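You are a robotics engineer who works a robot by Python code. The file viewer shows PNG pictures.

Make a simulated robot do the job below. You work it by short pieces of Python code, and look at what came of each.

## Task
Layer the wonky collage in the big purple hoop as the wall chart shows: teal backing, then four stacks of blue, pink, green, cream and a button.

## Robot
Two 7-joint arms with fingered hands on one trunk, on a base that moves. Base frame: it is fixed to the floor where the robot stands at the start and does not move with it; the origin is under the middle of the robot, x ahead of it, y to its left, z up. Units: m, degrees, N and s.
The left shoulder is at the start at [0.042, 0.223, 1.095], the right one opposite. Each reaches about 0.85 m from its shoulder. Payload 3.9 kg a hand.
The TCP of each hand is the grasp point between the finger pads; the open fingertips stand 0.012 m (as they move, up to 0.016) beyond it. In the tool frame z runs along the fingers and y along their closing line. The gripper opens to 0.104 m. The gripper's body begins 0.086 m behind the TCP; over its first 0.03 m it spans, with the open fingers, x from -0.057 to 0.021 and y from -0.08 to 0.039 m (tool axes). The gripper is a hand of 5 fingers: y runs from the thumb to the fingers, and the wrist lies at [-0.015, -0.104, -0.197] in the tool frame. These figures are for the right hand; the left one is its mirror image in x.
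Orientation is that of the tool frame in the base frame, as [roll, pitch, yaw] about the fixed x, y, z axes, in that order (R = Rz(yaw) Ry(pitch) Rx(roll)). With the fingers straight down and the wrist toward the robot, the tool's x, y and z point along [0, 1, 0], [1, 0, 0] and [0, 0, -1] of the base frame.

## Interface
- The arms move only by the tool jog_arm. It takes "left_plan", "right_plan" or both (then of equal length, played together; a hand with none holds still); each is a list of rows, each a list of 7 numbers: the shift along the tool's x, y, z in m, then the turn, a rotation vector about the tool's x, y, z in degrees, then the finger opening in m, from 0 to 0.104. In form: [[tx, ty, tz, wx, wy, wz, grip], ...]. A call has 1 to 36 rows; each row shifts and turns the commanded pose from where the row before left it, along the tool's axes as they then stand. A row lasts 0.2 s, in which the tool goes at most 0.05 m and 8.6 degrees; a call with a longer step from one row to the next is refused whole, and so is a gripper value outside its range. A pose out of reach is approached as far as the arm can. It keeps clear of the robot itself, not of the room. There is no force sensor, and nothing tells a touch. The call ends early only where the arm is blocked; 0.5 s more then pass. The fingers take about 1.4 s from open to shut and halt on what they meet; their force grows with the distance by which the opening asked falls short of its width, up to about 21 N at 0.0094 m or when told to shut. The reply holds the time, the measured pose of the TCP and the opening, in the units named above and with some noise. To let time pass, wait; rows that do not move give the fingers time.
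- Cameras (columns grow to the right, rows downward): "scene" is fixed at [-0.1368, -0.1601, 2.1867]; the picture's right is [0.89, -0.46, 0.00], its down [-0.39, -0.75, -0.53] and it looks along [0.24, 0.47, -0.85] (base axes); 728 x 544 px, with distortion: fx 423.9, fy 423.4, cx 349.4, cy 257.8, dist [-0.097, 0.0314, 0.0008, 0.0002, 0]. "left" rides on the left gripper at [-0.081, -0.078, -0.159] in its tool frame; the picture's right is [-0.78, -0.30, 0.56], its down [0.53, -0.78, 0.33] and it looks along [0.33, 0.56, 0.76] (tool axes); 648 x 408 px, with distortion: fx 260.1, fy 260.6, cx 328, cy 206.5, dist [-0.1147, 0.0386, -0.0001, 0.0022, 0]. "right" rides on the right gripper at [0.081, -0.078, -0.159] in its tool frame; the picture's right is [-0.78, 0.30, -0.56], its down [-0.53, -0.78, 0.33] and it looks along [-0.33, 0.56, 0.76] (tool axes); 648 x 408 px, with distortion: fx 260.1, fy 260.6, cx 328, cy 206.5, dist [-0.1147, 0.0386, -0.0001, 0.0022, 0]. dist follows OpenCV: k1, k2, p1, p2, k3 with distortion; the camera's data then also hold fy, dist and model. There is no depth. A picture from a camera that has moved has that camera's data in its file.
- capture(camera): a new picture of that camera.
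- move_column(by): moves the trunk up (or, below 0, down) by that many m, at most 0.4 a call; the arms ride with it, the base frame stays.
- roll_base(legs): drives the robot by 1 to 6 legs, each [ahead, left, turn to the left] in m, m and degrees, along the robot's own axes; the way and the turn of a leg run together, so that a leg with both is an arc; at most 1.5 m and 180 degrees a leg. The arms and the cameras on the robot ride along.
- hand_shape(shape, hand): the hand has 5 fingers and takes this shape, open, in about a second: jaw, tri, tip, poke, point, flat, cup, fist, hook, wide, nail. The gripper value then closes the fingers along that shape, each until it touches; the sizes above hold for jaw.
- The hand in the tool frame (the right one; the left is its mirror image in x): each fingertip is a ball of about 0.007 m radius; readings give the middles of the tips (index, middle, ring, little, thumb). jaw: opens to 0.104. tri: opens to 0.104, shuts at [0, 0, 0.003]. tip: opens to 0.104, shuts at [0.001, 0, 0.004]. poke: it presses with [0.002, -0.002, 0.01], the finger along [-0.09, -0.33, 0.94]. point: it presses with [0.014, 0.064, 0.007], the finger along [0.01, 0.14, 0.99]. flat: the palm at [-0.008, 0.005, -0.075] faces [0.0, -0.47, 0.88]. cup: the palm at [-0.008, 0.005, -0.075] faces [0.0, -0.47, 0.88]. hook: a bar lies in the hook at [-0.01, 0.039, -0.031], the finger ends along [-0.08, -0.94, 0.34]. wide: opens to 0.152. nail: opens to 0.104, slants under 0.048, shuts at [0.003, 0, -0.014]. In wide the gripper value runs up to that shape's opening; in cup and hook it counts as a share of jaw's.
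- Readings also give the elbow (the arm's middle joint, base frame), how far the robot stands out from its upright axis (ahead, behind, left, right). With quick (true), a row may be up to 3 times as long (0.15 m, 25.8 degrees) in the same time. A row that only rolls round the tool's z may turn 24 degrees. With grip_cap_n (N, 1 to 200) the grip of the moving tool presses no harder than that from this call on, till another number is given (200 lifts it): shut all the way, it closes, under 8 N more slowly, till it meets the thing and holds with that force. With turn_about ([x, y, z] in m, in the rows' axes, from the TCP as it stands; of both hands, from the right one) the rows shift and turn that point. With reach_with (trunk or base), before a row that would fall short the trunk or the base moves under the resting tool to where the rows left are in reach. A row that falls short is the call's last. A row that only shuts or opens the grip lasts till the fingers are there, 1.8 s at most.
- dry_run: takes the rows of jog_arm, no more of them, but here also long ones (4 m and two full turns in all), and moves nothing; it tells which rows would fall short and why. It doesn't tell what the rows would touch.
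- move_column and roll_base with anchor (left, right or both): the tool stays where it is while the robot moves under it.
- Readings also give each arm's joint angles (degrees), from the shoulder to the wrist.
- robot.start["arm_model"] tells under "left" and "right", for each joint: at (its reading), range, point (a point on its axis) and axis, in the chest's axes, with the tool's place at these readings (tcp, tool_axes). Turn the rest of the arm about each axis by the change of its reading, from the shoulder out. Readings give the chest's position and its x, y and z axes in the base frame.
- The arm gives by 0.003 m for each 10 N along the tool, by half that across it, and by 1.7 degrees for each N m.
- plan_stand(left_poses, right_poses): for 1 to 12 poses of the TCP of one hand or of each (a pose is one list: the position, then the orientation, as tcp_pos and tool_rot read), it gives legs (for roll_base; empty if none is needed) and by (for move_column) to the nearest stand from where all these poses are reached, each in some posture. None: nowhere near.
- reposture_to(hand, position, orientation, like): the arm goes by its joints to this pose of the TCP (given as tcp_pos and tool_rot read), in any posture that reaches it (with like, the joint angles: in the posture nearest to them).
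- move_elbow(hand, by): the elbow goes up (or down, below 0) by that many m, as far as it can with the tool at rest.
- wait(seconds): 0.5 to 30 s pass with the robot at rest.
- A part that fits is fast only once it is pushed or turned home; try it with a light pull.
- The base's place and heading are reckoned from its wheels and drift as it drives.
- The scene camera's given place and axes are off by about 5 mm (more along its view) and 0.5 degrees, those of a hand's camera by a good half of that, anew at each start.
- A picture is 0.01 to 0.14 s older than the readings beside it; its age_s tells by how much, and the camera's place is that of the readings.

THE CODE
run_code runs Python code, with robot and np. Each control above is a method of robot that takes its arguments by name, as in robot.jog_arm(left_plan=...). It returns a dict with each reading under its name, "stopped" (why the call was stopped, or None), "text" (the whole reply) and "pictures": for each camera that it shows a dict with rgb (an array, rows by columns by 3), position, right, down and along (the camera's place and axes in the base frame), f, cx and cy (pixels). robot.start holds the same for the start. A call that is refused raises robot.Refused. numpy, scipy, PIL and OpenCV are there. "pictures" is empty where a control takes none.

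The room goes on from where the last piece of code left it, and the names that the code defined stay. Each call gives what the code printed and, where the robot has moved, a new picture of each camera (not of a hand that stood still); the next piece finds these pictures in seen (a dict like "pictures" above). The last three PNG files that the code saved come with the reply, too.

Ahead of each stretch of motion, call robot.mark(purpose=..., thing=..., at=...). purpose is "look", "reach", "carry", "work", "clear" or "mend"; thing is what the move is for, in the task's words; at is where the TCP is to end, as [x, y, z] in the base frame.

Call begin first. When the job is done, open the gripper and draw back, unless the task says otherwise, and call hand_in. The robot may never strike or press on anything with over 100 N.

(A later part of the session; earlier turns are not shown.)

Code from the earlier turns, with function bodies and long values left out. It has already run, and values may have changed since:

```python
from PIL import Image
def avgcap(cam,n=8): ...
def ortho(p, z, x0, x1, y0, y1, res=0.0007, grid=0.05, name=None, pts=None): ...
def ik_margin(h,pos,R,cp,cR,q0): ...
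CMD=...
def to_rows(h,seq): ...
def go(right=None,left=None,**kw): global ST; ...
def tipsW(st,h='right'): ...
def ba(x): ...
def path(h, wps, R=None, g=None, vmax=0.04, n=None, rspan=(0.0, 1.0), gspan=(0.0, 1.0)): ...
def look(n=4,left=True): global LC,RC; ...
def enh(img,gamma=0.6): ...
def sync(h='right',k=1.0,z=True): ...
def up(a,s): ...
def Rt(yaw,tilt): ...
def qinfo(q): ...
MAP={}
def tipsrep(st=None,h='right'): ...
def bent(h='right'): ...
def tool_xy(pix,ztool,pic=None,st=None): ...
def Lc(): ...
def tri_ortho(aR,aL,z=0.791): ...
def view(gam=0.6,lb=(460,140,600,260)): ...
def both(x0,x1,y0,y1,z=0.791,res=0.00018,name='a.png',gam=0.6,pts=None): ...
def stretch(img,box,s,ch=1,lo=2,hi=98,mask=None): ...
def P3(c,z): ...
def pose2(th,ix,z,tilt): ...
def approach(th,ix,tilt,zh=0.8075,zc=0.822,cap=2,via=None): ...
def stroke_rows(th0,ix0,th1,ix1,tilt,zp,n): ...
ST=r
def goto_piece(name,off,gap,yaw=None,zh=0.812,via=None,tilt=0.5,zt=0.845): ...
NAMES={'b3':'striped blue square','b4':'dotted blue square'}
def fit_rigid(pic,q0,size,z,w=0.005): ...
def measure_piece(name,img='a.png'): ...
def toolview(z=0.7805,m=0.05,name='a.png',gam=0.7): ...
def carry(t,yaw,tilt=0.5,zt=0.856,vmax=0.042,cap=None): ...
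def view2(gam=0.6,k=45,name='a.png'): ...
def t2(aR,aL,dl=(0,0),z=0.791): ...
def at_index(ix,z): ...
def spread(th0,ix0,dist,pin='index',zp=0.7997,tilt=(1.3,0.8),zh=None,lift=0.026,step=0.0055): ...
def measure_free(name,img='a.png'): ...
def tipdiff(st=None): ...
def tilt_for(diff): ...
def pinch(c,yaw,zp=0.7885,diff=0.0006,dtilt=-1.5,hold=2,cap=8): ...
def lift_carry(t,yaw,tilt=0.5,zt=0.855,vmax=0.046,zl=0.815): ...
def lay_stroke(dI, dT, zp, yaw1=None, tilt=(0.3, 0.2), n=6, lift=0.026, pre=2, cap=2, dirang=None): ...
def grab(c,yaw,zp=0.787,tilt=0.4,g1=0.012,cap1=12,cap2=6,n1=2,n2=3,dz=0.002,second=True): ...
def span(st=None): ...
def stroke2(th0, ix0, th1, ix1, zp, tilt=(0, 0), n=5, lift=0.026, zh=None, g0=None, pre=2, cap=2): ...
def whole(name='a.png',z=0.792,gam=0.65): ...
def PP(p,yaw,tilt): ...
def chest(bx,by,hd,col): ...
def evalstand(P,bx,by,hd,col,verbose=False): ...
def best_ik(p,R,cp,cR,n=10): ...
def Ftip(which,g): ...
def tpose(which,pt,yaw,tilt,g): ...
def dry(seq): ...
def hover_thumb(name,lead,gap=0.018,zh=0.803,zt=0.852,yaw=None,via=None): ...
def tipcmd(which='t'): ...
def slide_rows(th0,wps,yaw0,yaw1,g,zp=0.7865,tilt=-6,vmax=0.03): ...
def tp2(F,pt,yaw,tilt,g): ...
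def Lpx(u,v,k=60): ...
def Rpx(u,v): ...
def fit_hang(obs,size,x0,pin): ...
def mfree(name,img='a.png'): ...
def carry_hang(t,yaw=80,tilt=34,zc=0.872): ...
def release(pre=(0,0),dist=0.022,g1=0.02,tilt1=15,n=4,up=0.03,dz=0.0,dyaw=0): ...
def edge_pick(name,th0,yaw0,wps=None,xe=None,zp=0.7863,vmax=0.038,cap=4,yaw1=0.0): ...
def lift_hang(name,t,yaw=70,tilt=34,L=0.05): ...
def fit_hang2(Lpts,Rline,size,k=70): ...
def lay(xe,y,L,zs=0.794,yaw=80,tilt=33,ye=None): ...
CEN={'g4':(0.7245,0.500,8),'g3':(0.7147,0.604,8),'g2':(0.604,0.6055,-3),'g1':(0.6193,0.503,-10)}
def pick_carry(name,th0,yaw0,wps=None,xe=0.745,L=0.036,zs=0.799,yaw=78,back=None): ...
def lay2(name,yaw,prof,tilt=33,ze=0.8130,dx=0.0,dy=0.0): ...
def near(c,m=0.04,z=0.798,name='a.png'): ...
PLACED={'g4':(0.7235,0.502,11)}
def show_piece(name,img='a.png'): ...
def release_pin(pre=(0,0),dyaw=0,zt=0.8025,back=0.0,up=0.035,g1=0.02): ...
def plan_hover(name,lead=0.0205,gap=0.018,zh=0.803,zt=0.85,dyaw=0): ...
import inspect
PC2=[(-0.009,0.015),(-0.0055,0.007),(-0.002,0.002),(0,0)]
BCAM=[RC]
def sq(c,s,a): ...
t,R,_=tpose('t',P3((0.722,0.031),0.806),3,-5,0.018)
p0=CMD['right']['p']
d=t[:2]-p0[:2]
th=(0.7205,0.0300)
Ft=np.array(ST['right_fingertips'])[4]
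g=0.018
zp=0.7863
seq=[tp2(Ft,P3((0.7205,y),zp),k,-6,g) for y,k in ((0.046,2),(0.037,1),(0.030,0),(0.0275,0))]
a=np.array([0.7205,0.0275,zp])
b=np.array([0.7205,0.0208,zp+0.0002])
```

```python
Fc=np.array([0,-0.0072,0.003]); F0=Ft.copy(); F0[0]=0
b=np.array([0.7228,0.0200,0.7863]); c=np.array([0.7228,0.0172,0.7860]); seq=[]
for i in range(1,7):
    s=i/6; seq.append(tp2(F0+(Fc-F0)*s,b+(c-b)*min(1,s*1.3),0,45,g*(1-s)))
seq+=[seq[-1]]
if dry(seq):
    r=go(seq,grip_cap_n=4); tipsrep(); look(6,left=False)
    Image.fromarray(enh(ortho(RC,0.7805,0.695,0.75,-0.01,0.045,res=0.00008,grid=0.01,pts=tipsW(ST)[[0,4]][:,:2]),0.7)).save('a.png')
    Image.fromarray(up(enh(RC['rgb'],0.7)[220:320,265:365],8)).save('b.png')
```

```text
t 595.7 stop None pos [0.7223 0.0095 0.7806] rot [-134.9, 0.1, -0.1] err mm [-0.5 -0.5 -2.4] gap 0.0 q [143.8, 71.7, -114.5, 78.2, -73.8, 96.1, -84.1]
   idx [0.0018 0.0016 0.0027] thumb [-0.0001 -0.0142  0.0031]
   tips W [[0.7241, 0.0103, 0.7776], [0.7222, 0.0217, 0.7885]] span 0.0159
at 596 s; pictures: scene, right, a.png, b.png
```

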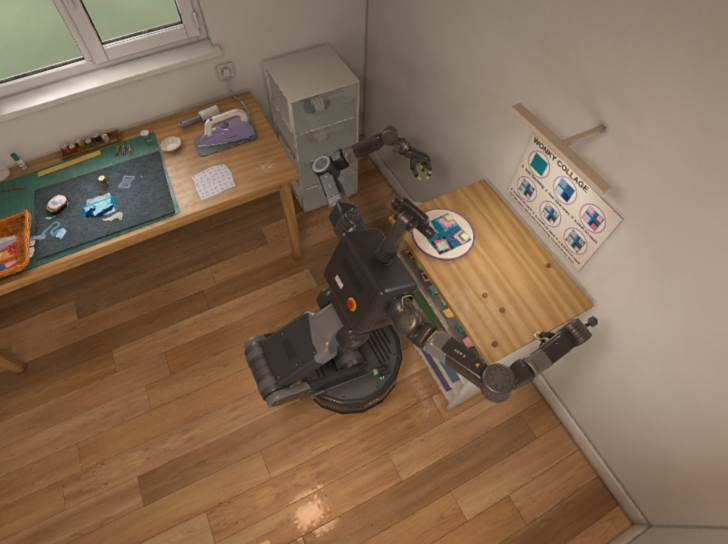

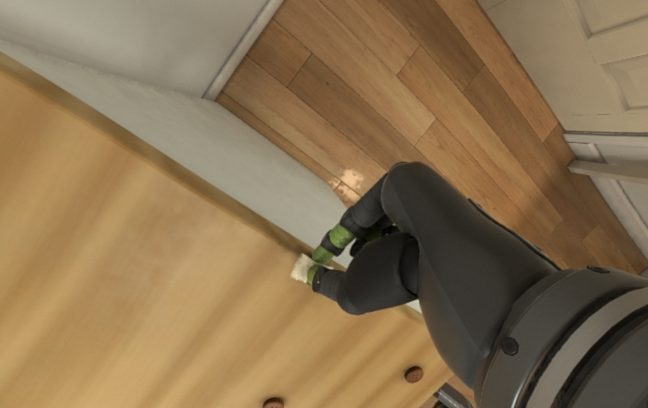

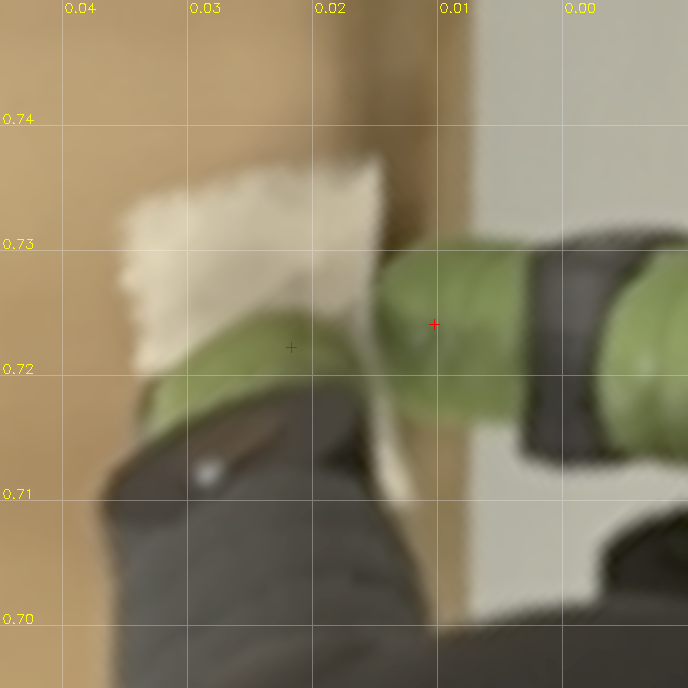

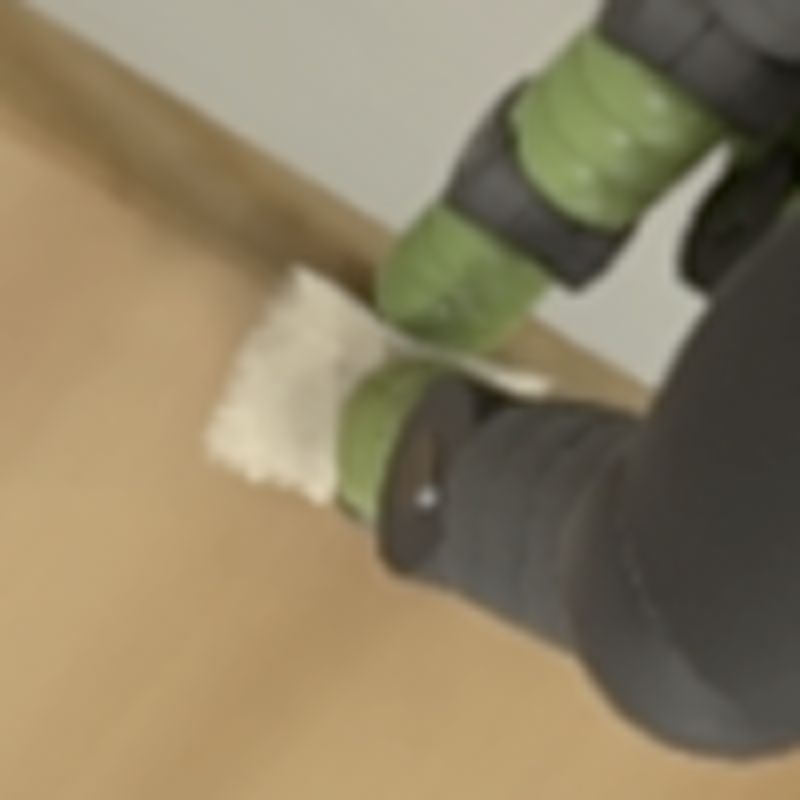

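```python
p,R,_=seq[-1]
s2=[(p+np.array(v),R,0.0) for v in ([0,0.0003,0.0015],[0,0.0006,0.003],[0,0.0008,0.0045],[0,0.001,0.0065],[0,0.002,0.011],[0,0.006,0.019])]
robot.mark(purpose='carry',thing=NAMES['c1'],at=[0.6205,0.499,0.815])
r=go(s2); tipsrep(); look(4,left=False)
Image.fromarray(up(enh(RC['rgb'],0.7)[220:320,265:365],8)).save('b.png')
```

```text
t 597.4 stop None pos [0.7252 0.0168 0.7971] rot [-134.9, 0.3, -0.1] err mm [ 2.4  0.8 -4.9] gap 0.0 q [145.0, 70.6, -113.3, 77.8, -73.4, 98.3, -82.9]
   idx [0.0021 0.0025 0.0045] thumb [-0.0008 -0.0109  0.0026]
   tips W [[0.7273, 0.0182, 0.7921], [0.7244, 0.0263, 0.803]] span 0.0138
at 598 s; pictures: scene, right, b.png
```

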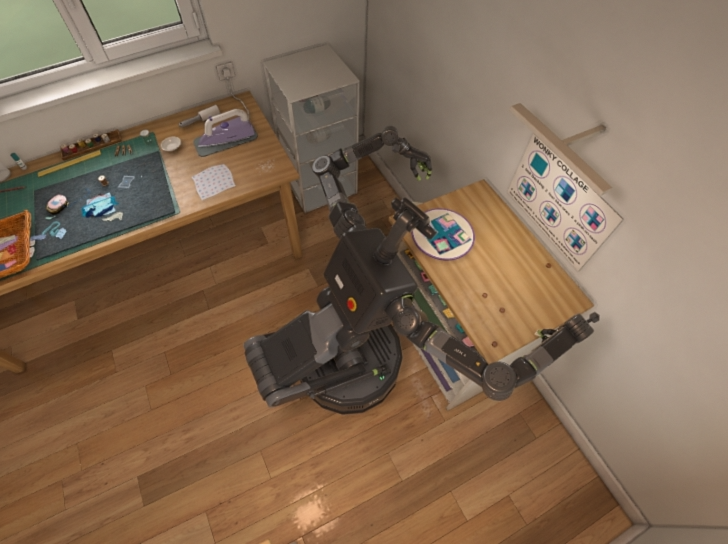

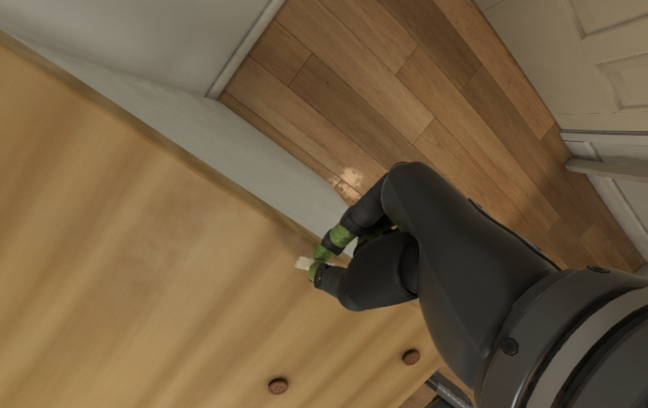

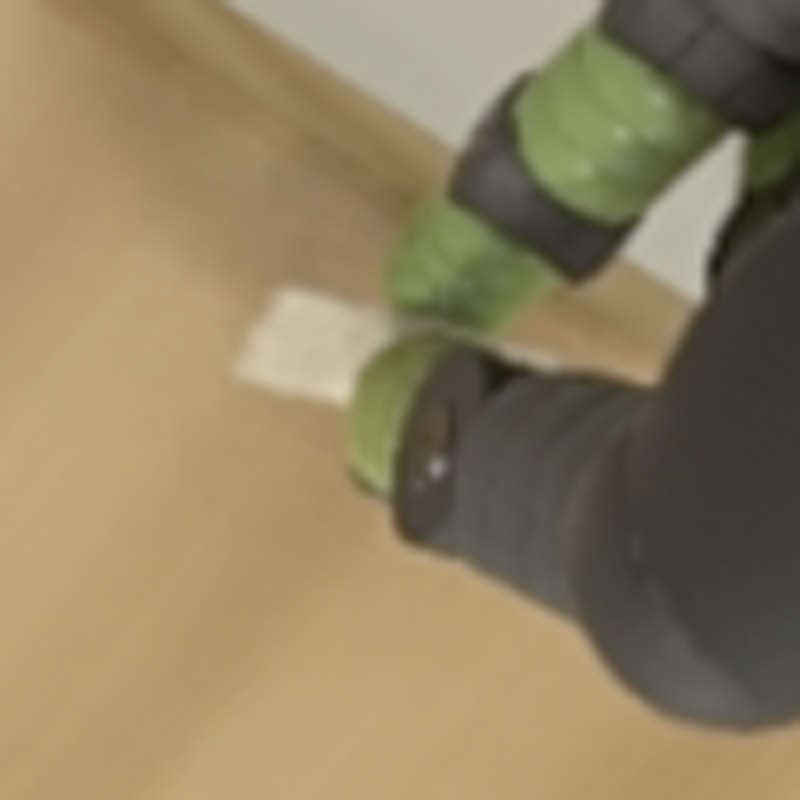

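```python
sync('right'); p0=CMD['right']['p'].copy(); t=np.array([0.6125,0.499,0.839]); zc=0.851; m=(p0+t)/2
s2=path('right',[np.r_[p0[:2]+[-0.002,0.025],0.822],np.r_[p0[:2]+(t-p0)[:2]*0.2,zc-0.004],np.r_[m[:2],zc],np.r_[t[:2]+[0.004,-0.05],t[2]+0.006],t],R=Rt(70,34),g=0.0,vmax=0.046,rspan=(0.15,0.88))
if dry(s2):
    r=go(s2); tipsrep(); look(2); view2(name='b.png',k=50); near(CEN['c1'])
```

```text
t 604.7 stop None pos [0.6121 0.4987 0.8376] rot [-146.1, 0.1, 70.1] err mm [-0.4 -0.3 -1.4] gap 0.0 q [144.7, 15.1, -96.8, 100.9, -62.5, 87.1, -76.9]
   idx [0.0021 0.0025 0.0045] thumb [-0.0009 -0.0109  0.0034]
   tips W [[0.6124, 0.5008, 0.8325], [0.6015, 0.5016, 0.8409]] span 0.0138
at 605 s; pictures: scene, right, b.png, a.png
```

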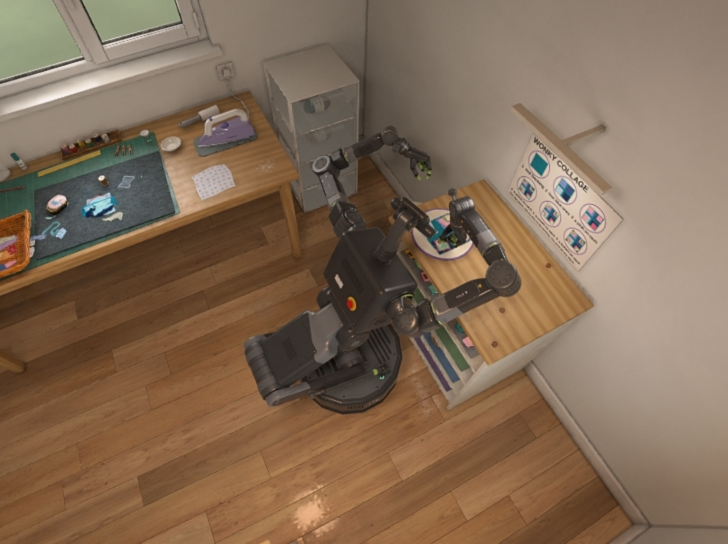

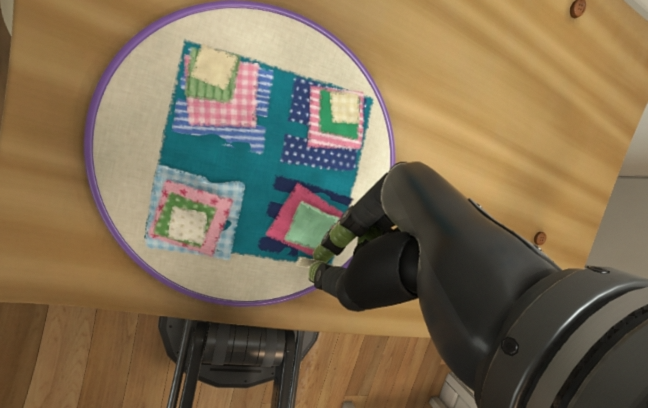

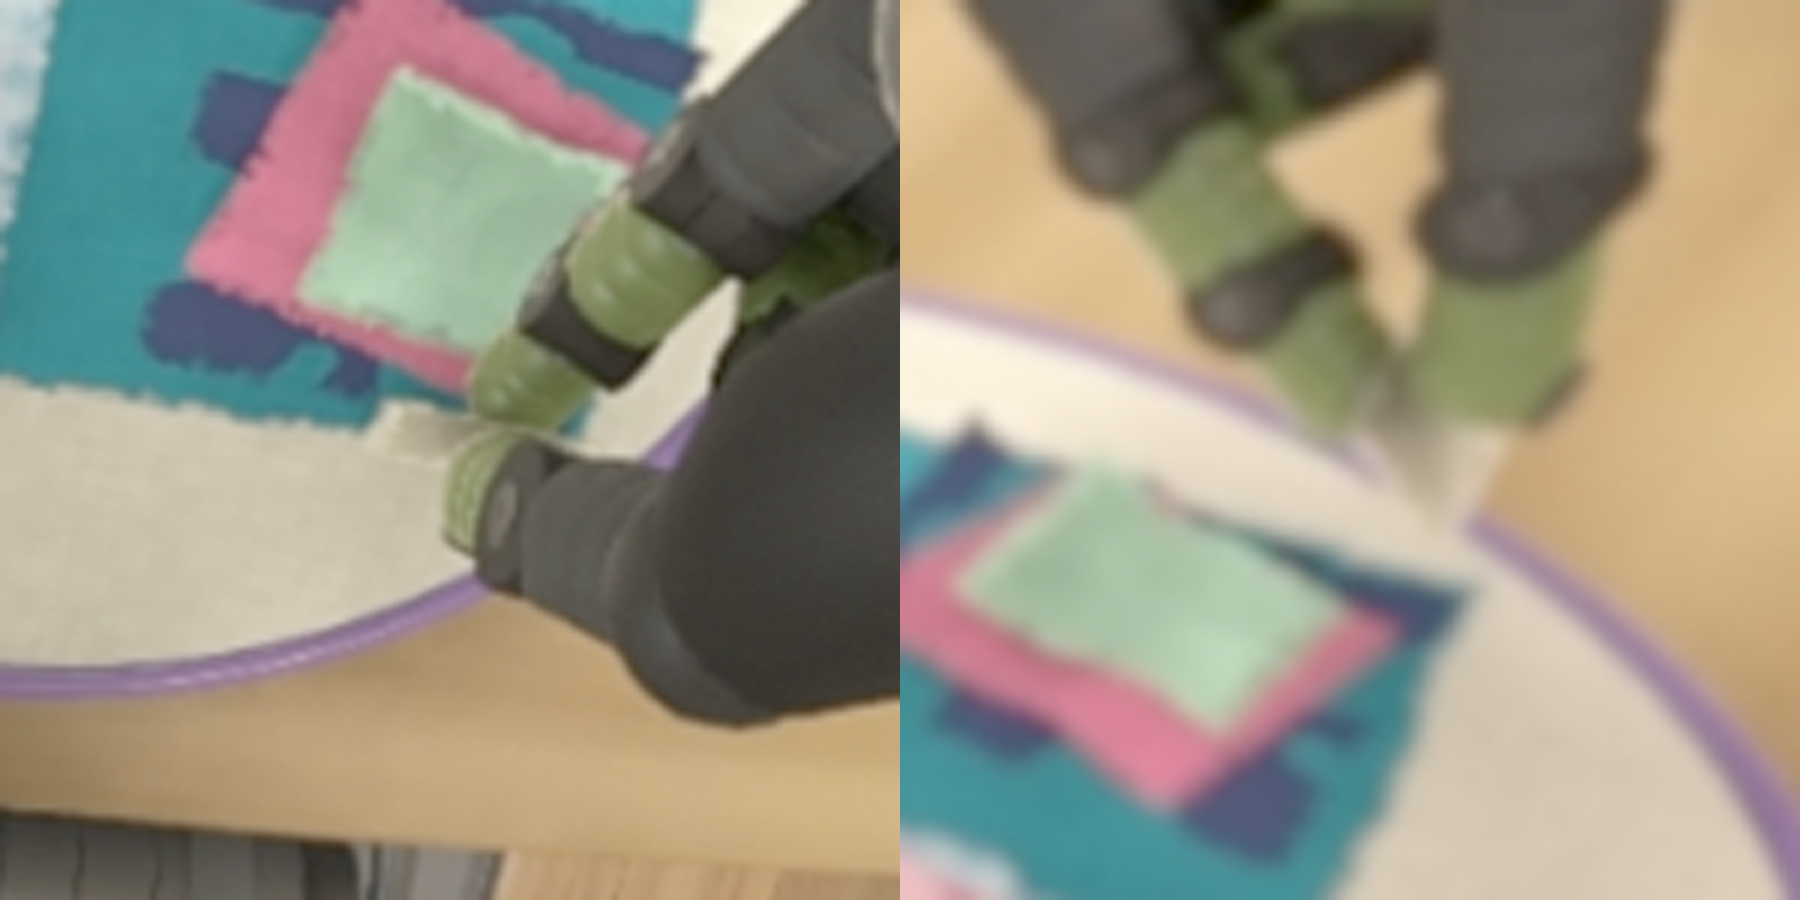

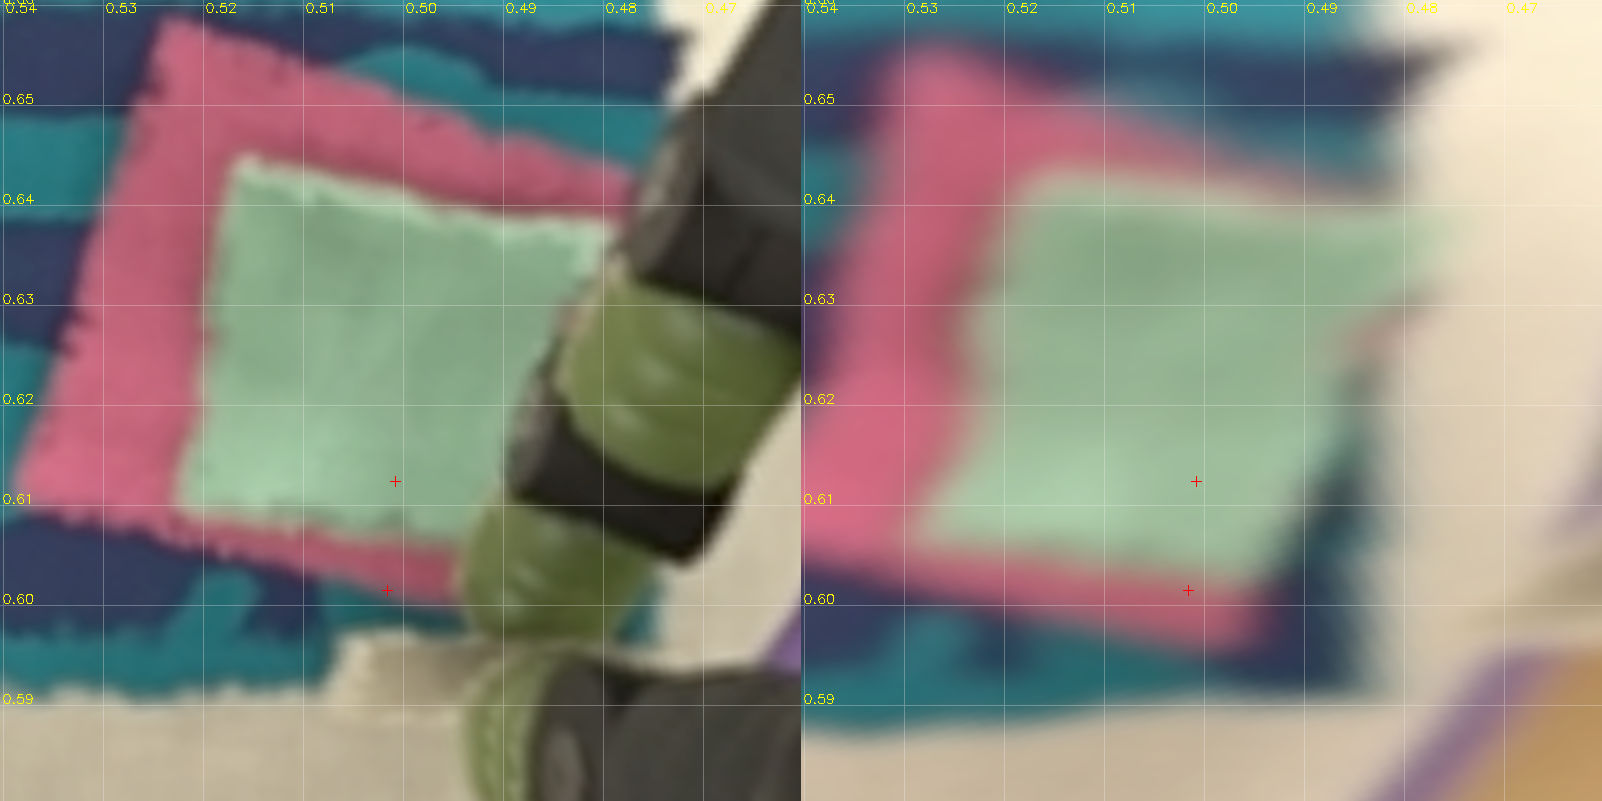

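```python
r=lay2('c1',70,PC2,ze=0.8152,dx=0.0035,dy=-0.001)
look(2); near(CEN['c1'],name='a.png'); view2(name='b.png',k=50)
```

```text
t 608.8 stop None pos [0.6231 0.4969 0.8171] rot [-146.7, -0.2, 70.1] err mm [-0.9 -1.1  1.9] gap 0.0 q [142.6, 15.2, -98.5, 101.5, -65.8, 85.1, -76.9]
   idx [0.0021 0.0025 0.0045] thumb [-0.0009 -0.0109  0.0034]
   tips W [[0.6235, 0.499, 0.812], [0.6125, 0.4998, 0.8202]] span 0.0138
at 609 s; pictures: scene, right, a.png, b.png
```

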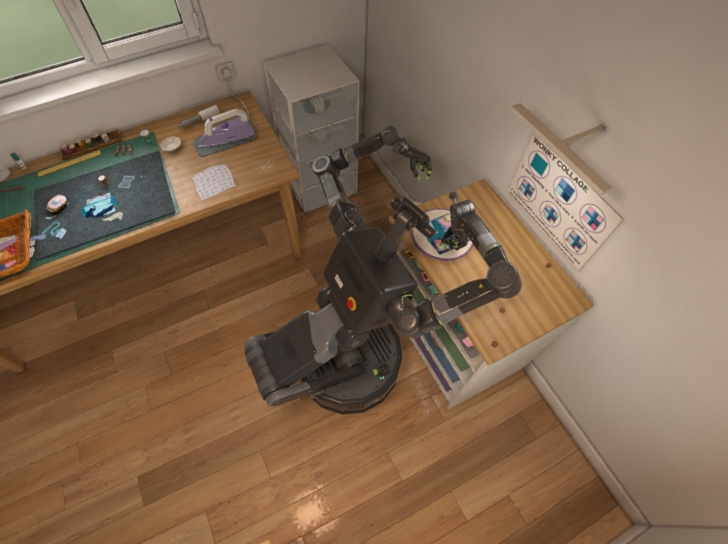

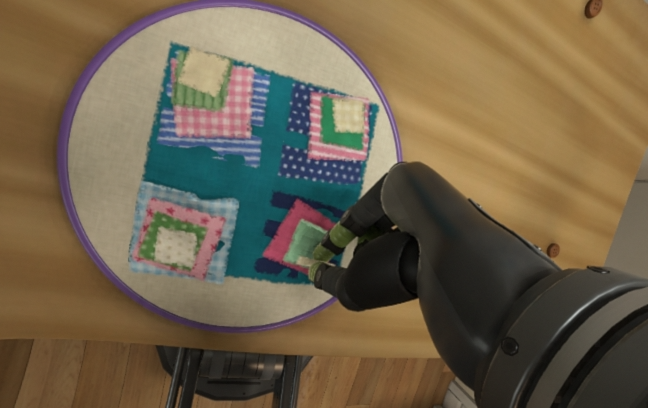

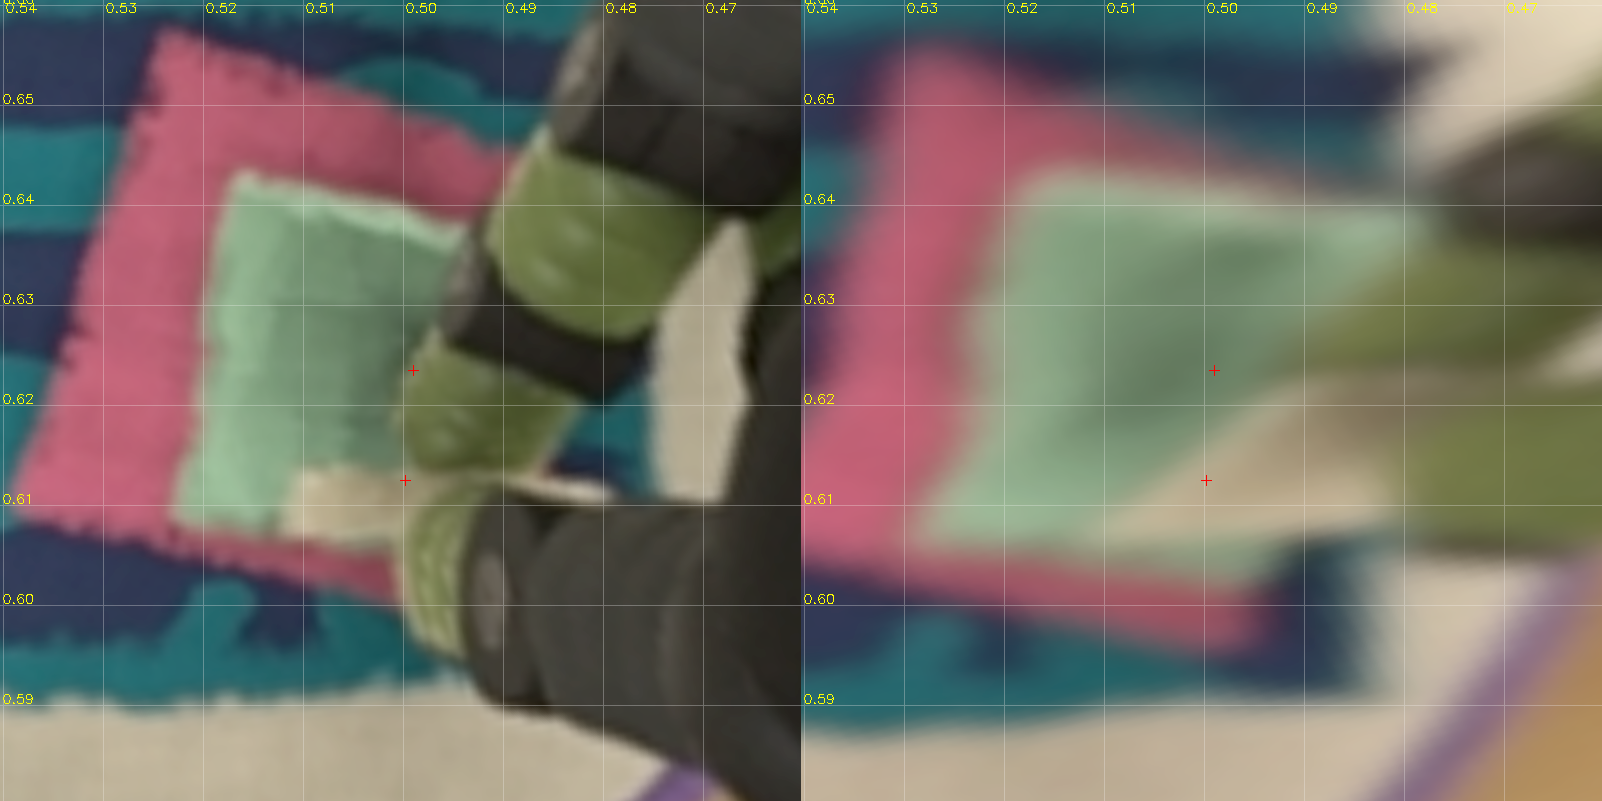

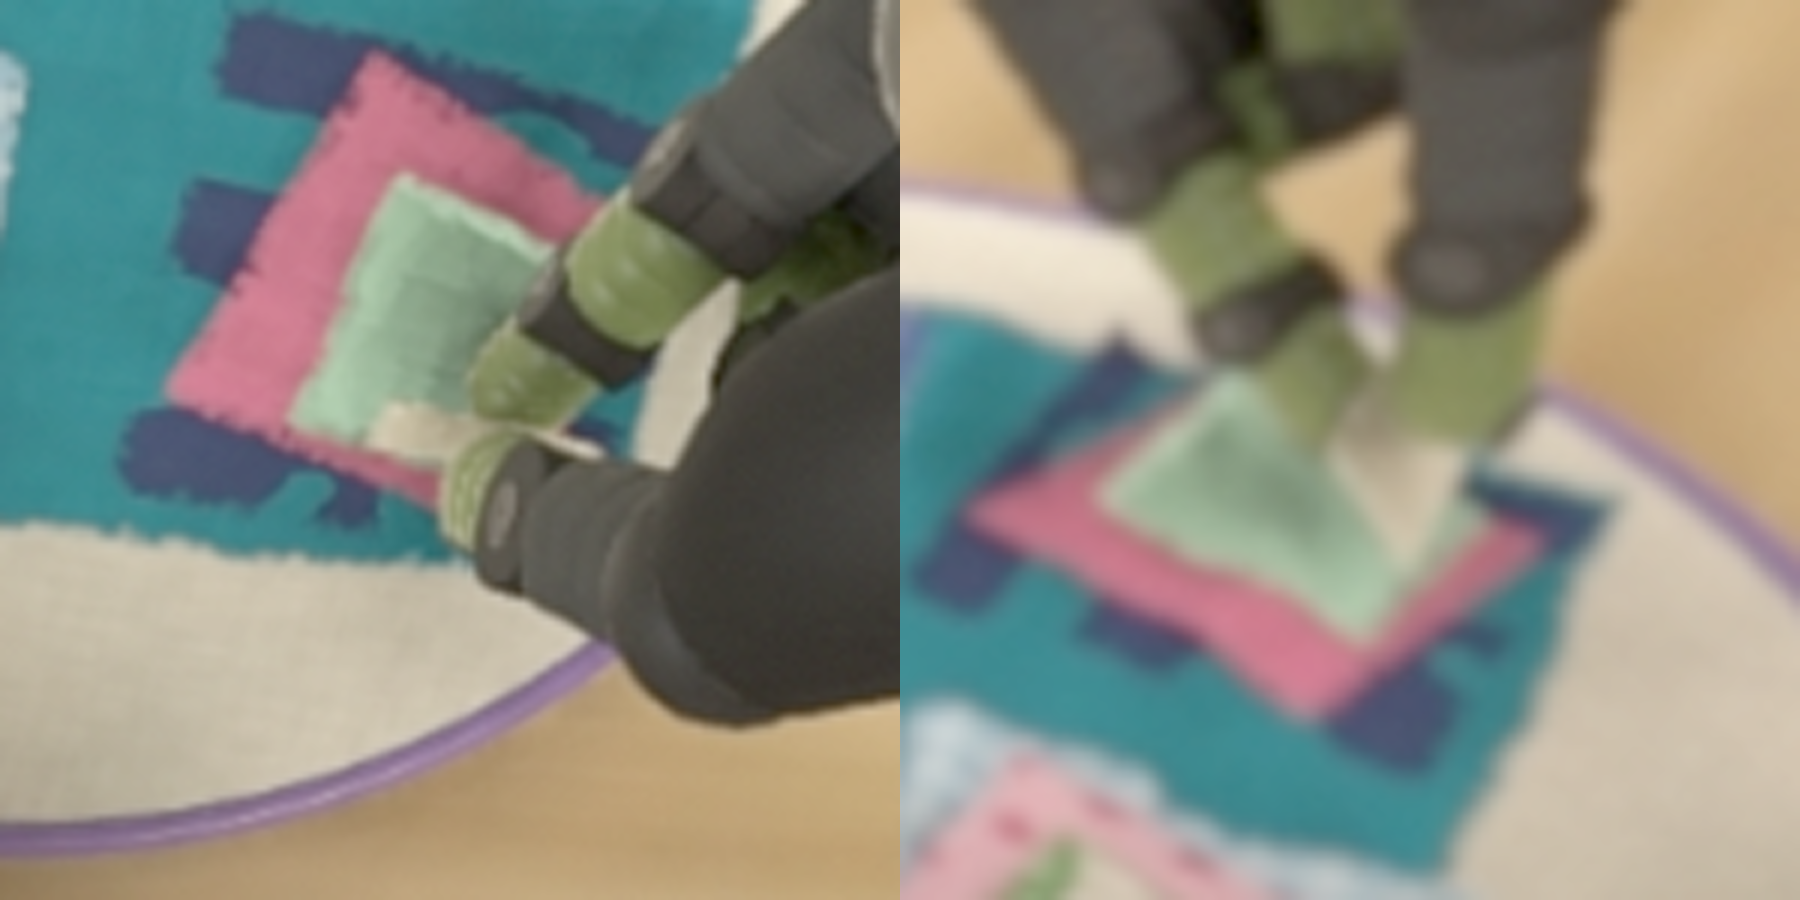

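```python
src=inspect.getsource(release_pin).replace('def release_pin','def release_pin3').replace('np.r_[pre,0]*s','np.array(pre)*s')
exec(src)
robot.mark(purpose='clear',thing=NAMES['c1'],at=[0.635,0.497,0.84])
r=release_pin3(pre=(0.002,0.001,-0.0035),dyaw=0,back=0.0,zt=0.8036)
look(3); near(CEN['c1'],name='a.png'); view2(name='b.png',k=50)
```

```text
t 612.0 stop None pos [0.6305 0.4951 0.8421] rot [172.9, 0.2, 70.1] err mm [-0.6  0.3 -1.7] gap 0.0189 q [155.8, 4.1, -99.8, 115.9, -88.5, 93.7, -53.6]
   idx [0.0007 0.0155 0.0048] thumb [-0.0004 -0.0183  0.0028]
   tips W [[0.6458, 0.4903, 0.8393], [0.6136, 0.5008, 0.8371]] span 0.0339
at 612 s; pictures: scene, right, a.png, b.png
```

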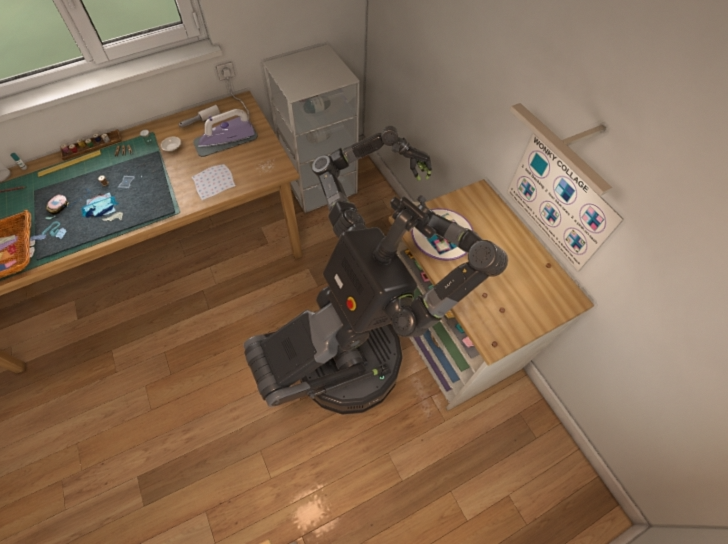

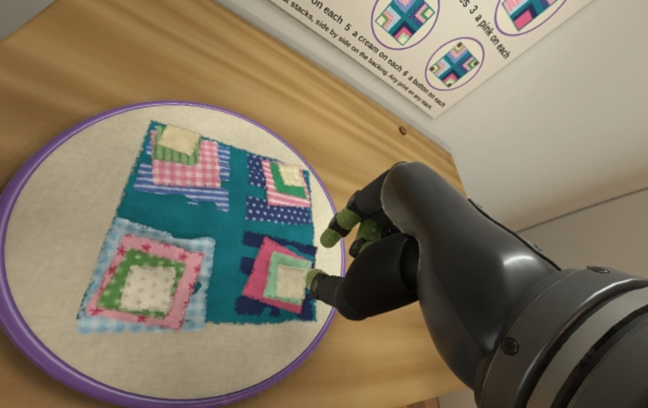

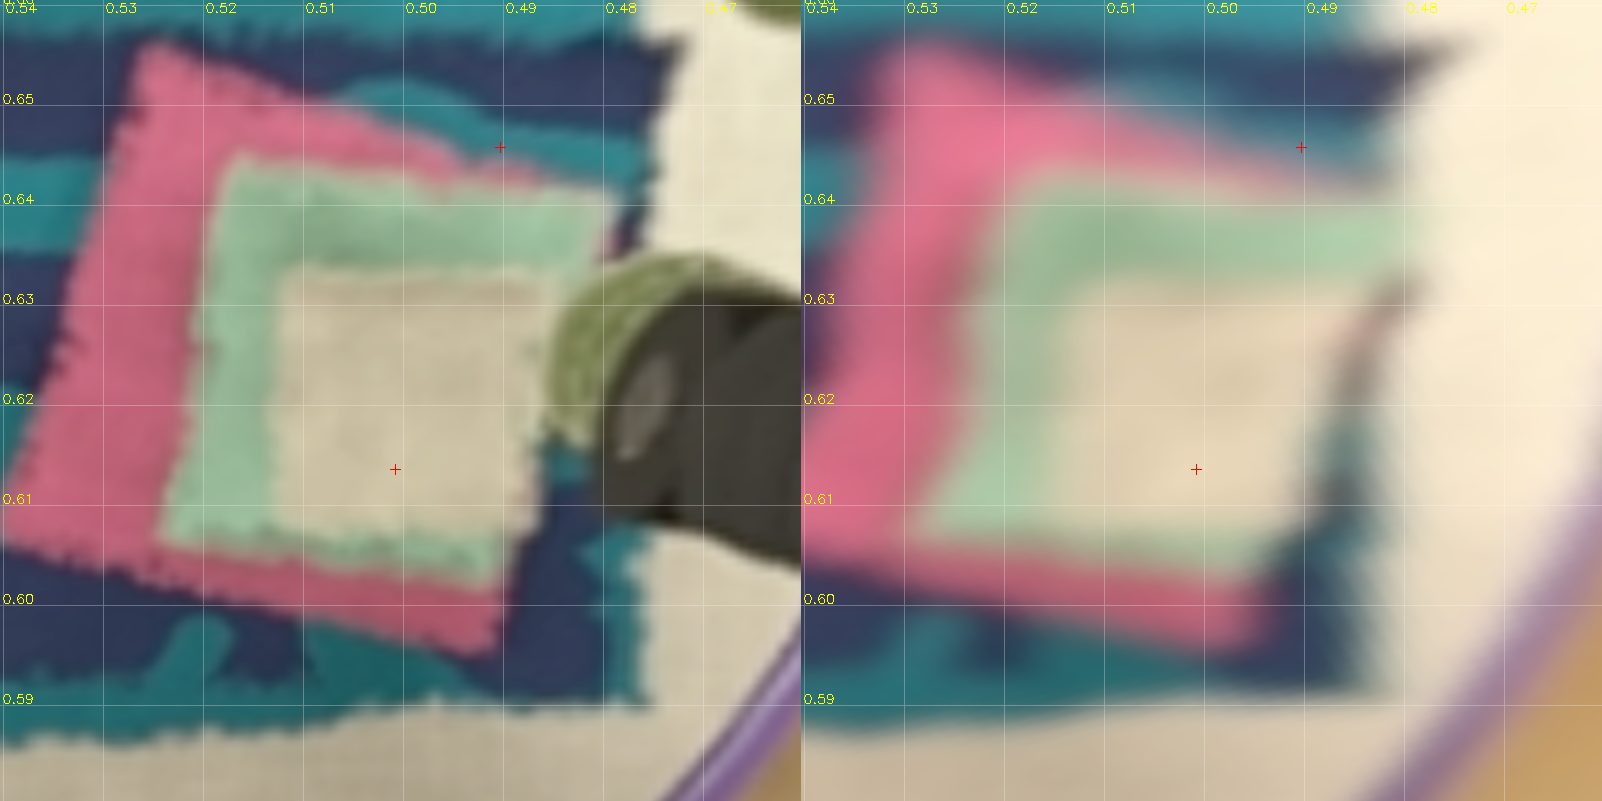

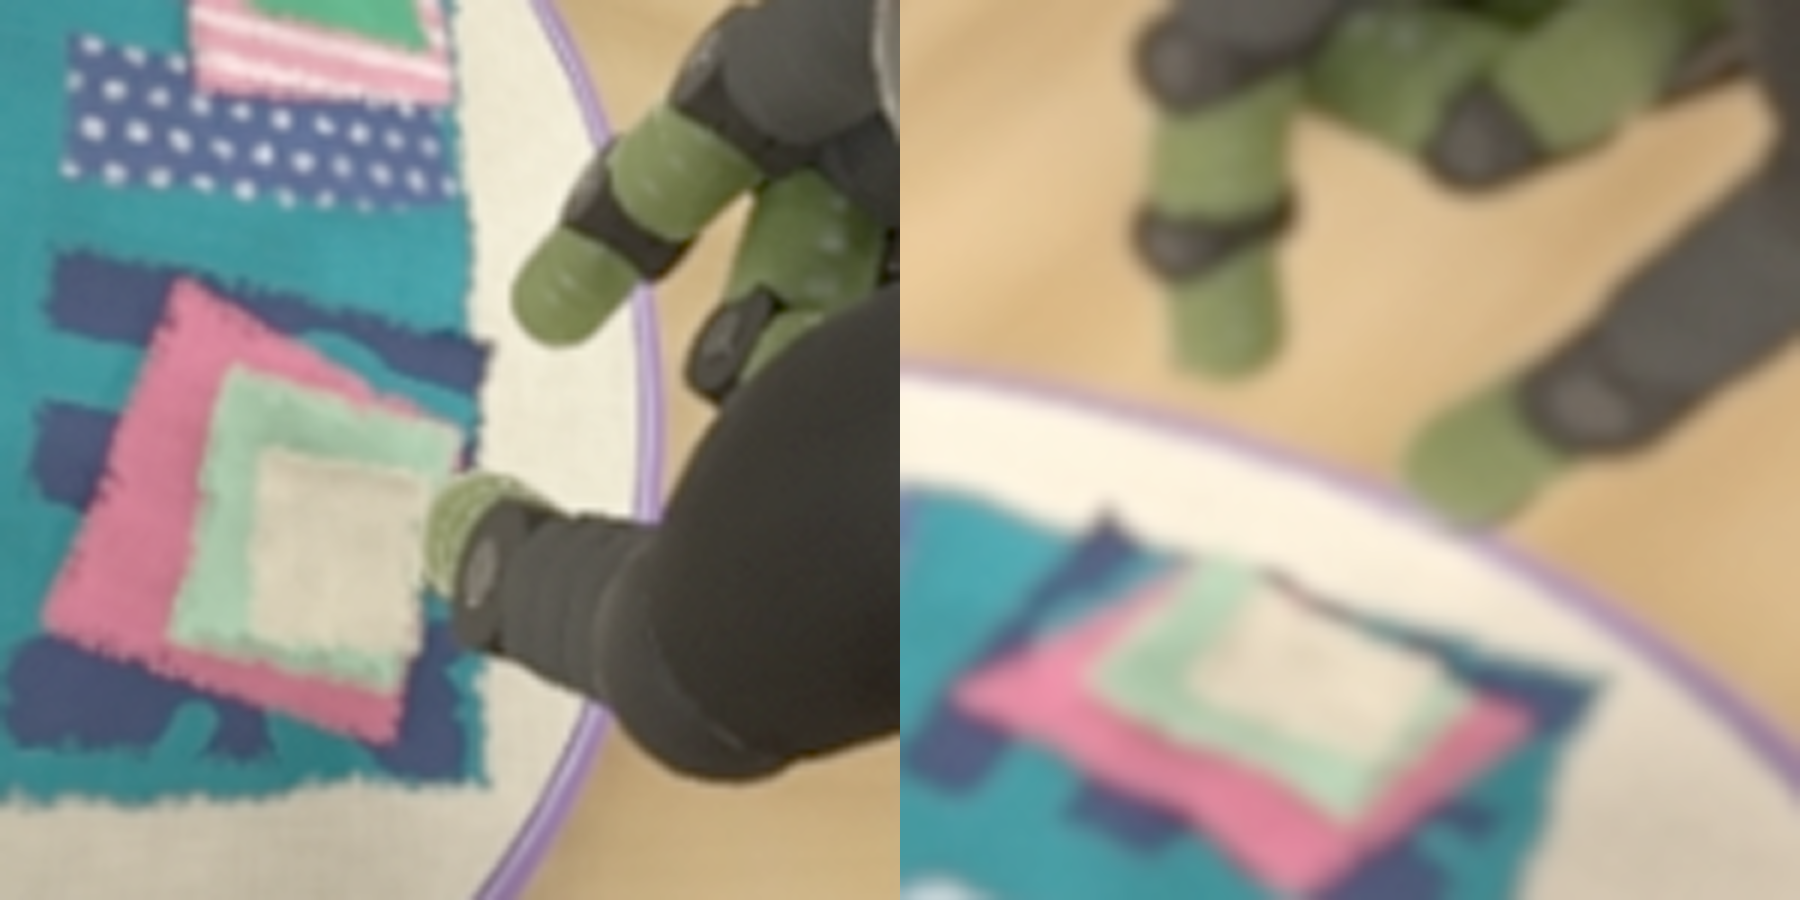

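```python
PLACED['c1']=(0.6207,0.4998,0)
BT={'k1':(0.649,0.249),'k2':(0.671,0.169),'k3':(0.563,0.074),'k4':(0.958,0.237)}
SC=avgcap('scene',8)
rows=[]
for cam in (BCAM[0],SC):
    rows.append(np.hstack([ortho(cam,0.7835,c[0]-0.02,c[0]+0.02,c[1]-0.02,c[1]+0.02,res=0.0001,grid=0.01)[:400,:400] for c in BT.values()]))
Image.fromarray(enh(np.vstack(rows),0.7)).save('a.png')
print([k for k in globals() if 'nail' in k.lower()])
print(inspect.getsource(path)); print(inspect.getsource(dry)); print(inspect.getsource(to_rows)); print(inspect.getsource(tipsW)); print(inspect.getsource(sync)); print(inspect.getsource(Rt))
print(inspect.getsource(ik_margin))
```

```text
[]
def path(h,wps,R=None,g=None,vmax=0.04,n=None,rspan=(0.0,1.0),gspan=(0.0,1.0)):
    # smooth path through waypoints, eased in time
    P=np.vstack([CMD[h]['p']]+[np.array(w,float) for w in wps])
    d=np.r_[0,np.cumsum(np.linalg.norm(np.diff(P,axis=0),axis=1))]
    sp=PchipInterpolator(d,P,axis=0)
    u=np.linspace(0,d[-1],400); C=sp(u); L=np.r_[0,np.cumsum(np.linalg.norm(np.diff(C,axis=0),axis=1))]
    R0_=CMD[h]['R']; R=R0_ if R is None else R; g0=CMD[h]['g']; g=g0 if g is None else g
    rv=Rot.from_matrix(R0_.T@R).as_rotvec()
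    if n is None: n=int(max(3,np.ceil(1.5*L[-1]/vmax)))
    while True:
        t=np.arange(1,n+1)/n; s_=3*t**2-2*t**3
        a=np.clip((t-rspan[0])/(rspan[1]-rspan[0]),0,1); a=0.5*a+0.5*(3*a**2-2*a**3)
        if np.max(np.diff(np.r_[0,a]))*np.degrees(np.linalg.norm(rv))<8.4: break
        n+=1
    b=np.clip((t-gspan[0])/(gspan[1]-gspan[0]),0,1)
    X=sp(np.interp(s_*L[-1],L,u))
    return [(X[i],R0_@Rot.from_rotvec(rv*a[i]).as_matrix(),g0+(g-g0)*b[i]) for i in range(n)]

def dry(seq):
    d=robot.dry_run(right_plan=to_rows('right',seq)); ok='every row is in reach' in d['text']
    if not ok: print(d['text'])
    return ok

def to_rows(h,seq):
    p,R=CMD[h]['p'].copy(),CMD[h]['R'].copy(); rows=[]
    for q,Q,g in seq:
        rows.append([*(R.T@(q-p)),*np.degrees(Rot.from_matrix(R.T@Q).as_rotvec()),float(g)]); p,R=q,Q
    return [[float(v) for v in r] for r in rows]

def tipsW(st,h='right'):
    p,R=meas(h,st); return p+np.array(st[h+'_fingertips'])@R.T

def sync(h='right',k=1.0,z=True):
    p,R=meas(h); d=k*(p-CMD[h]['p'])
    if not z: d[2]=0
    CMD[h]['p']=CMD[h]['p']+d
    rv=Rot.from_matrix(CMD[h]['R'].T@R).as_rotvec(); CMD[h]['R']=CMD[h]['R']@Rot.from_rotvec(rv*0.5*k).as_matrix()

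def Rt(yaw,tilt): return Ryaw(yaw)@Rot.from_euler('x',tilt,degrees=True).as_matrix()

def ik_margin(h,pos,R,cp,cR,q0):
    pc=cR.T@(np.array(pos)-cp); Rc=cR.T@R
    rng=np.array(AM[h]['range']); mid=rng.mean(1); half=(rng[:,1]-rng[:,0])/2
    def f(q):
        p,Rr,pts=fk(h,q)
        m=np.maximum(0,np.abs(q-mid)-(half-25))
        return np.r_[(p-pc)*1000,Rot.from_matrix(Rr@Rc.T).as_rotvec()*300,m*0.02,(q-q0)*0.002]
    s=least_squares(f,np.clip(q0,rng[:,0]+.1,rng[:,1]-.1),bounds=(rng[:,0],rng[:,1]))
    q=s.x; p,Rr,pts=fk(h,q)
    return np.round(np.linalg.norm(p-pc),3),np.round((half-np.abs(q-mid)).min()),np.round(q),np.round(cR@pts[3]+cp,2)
at 612 s; pictures: a.png
```

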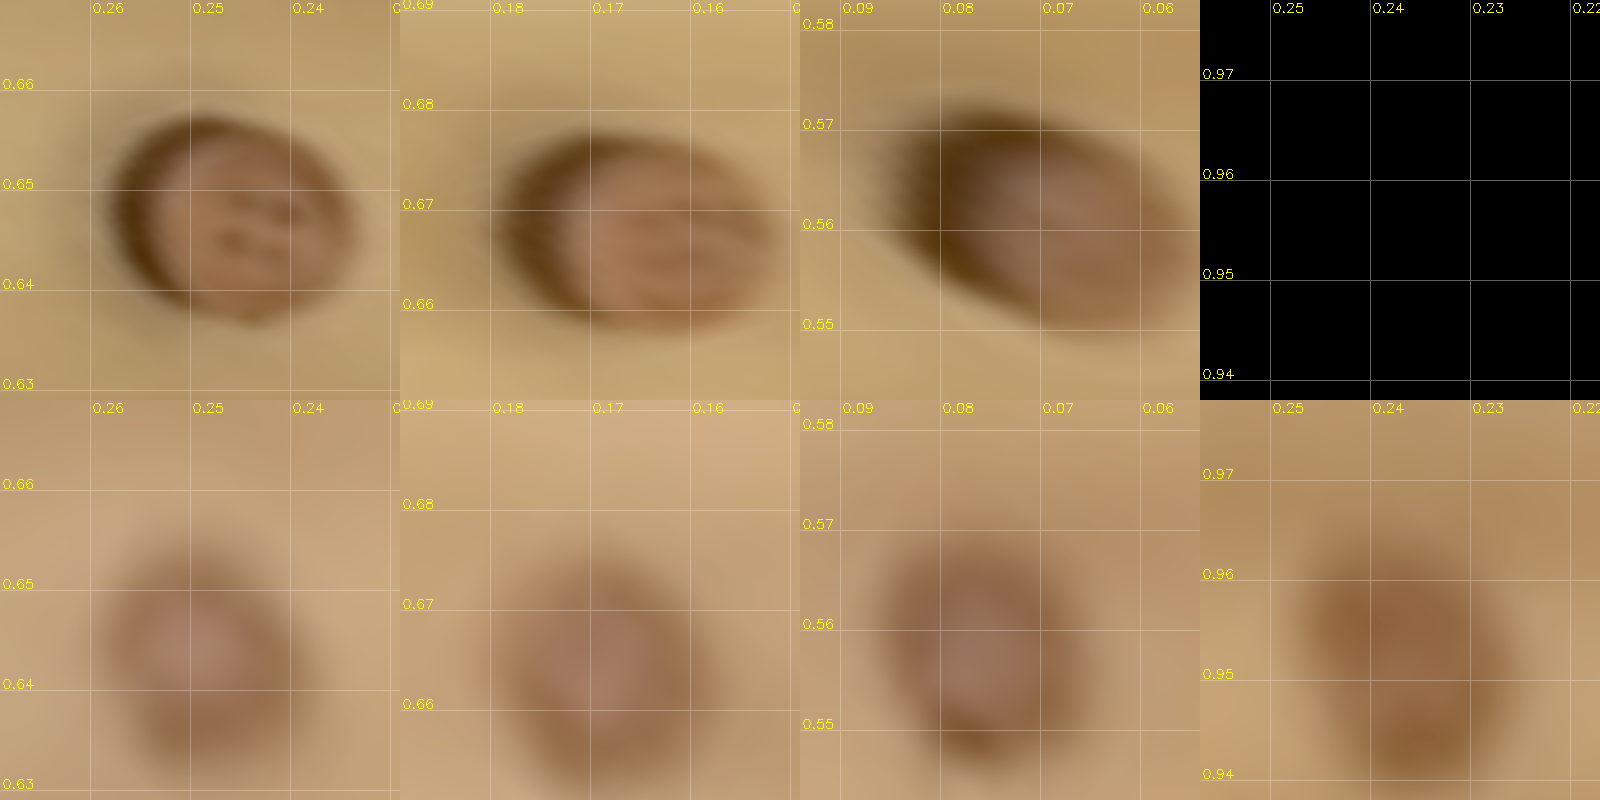

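```python
BT={'k1':(0.647,0.247),'k2':(0.668,0.167),'k3':(0.562,0.074),'k4':(0.957,0.235)}
print([k for k in ST.keys()])
cp=np.array(ST['chest_pos']) if 'chest_pos' in ST else None
print(ST['text'])
```

```text
['stopped', 'text', 'time', 'left_tcp_pos', 'left_tool_rot', 'left_finger_gap', 'left_shape', 'left_fingertips', 'left_joint angles', 'left_elbow', 'right_tcp_pos', 'right_tool_rot', 'right_finger_gap', 'right_shape', 'right_fingertips', 'right_joint angles', 'right_elbow', "right joints allow a turn about the tool's z of", 'trunk travel left (down, up)', 'robot x, y, heading', 'stands out', 'chest position', 'chest axes', 'pictures']
time: 612.0
left_tcp_pos: [0.6997, 0.7888, 0.8839]
left_tool_rot: [163.9, 25.7, 56.4]
left_finger_gap: 0.0195
left_shape: tip
left_fingertips: [[-0.0006, 0.017, 0.0035], [0.0079, -0.0041, -0.0468], [0.0247, -0.0069, -0.0553], [0.0364, -0.0077, -0.0625], [-0.0001, -0.0172, 0.0033]]
left_joint angles: [80.2, 82.1, -31.4, 103.3, 121.0, -66.7, -0.4]
left_elbow: [0.3526, 1.0135, 0.8892]
right_tcp_pos: [0.6305, 0.4951, 0.8421]
right_tool_rot: [172.9, 0.2, 70.1]
right_finger_gap: 0.0189
right_shape: tip
right_fingertips: [[0.0007, 0.0155, 0.0048], [-0.0084, -0.0042, -0.0474], [-0.0247, -0.0066, -0.0559], [-0.037, -0.0075, -0.0617], [-0.0004, -0.0183, 0.0028]]
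right_joint angles: [155.8, 4.1, -99.8, 115.9, -88.5, 93.7, -53.6]
right_elbow: [0.5406, 0.2372, 1.1258]
right joints allow a turn about the tool's z of: [250.0, -100.0]
trunk travel left (down, up): [-0.056, 0.335]
robot x, y, heading: [0.1761, 0.4639, -0.3]
stands out: [0.574, 0.456, 0.613, 0.293]
chest position: [0.2627, 0.4681, 0.9182]
chest axes: [[0.9217, -0.0001, -0.388], [-0.0009, 1.0, -0.0022], [0.388, 0.0024, 0.9217]]
at 612 s; pictures: none, as the robot has not moved
```

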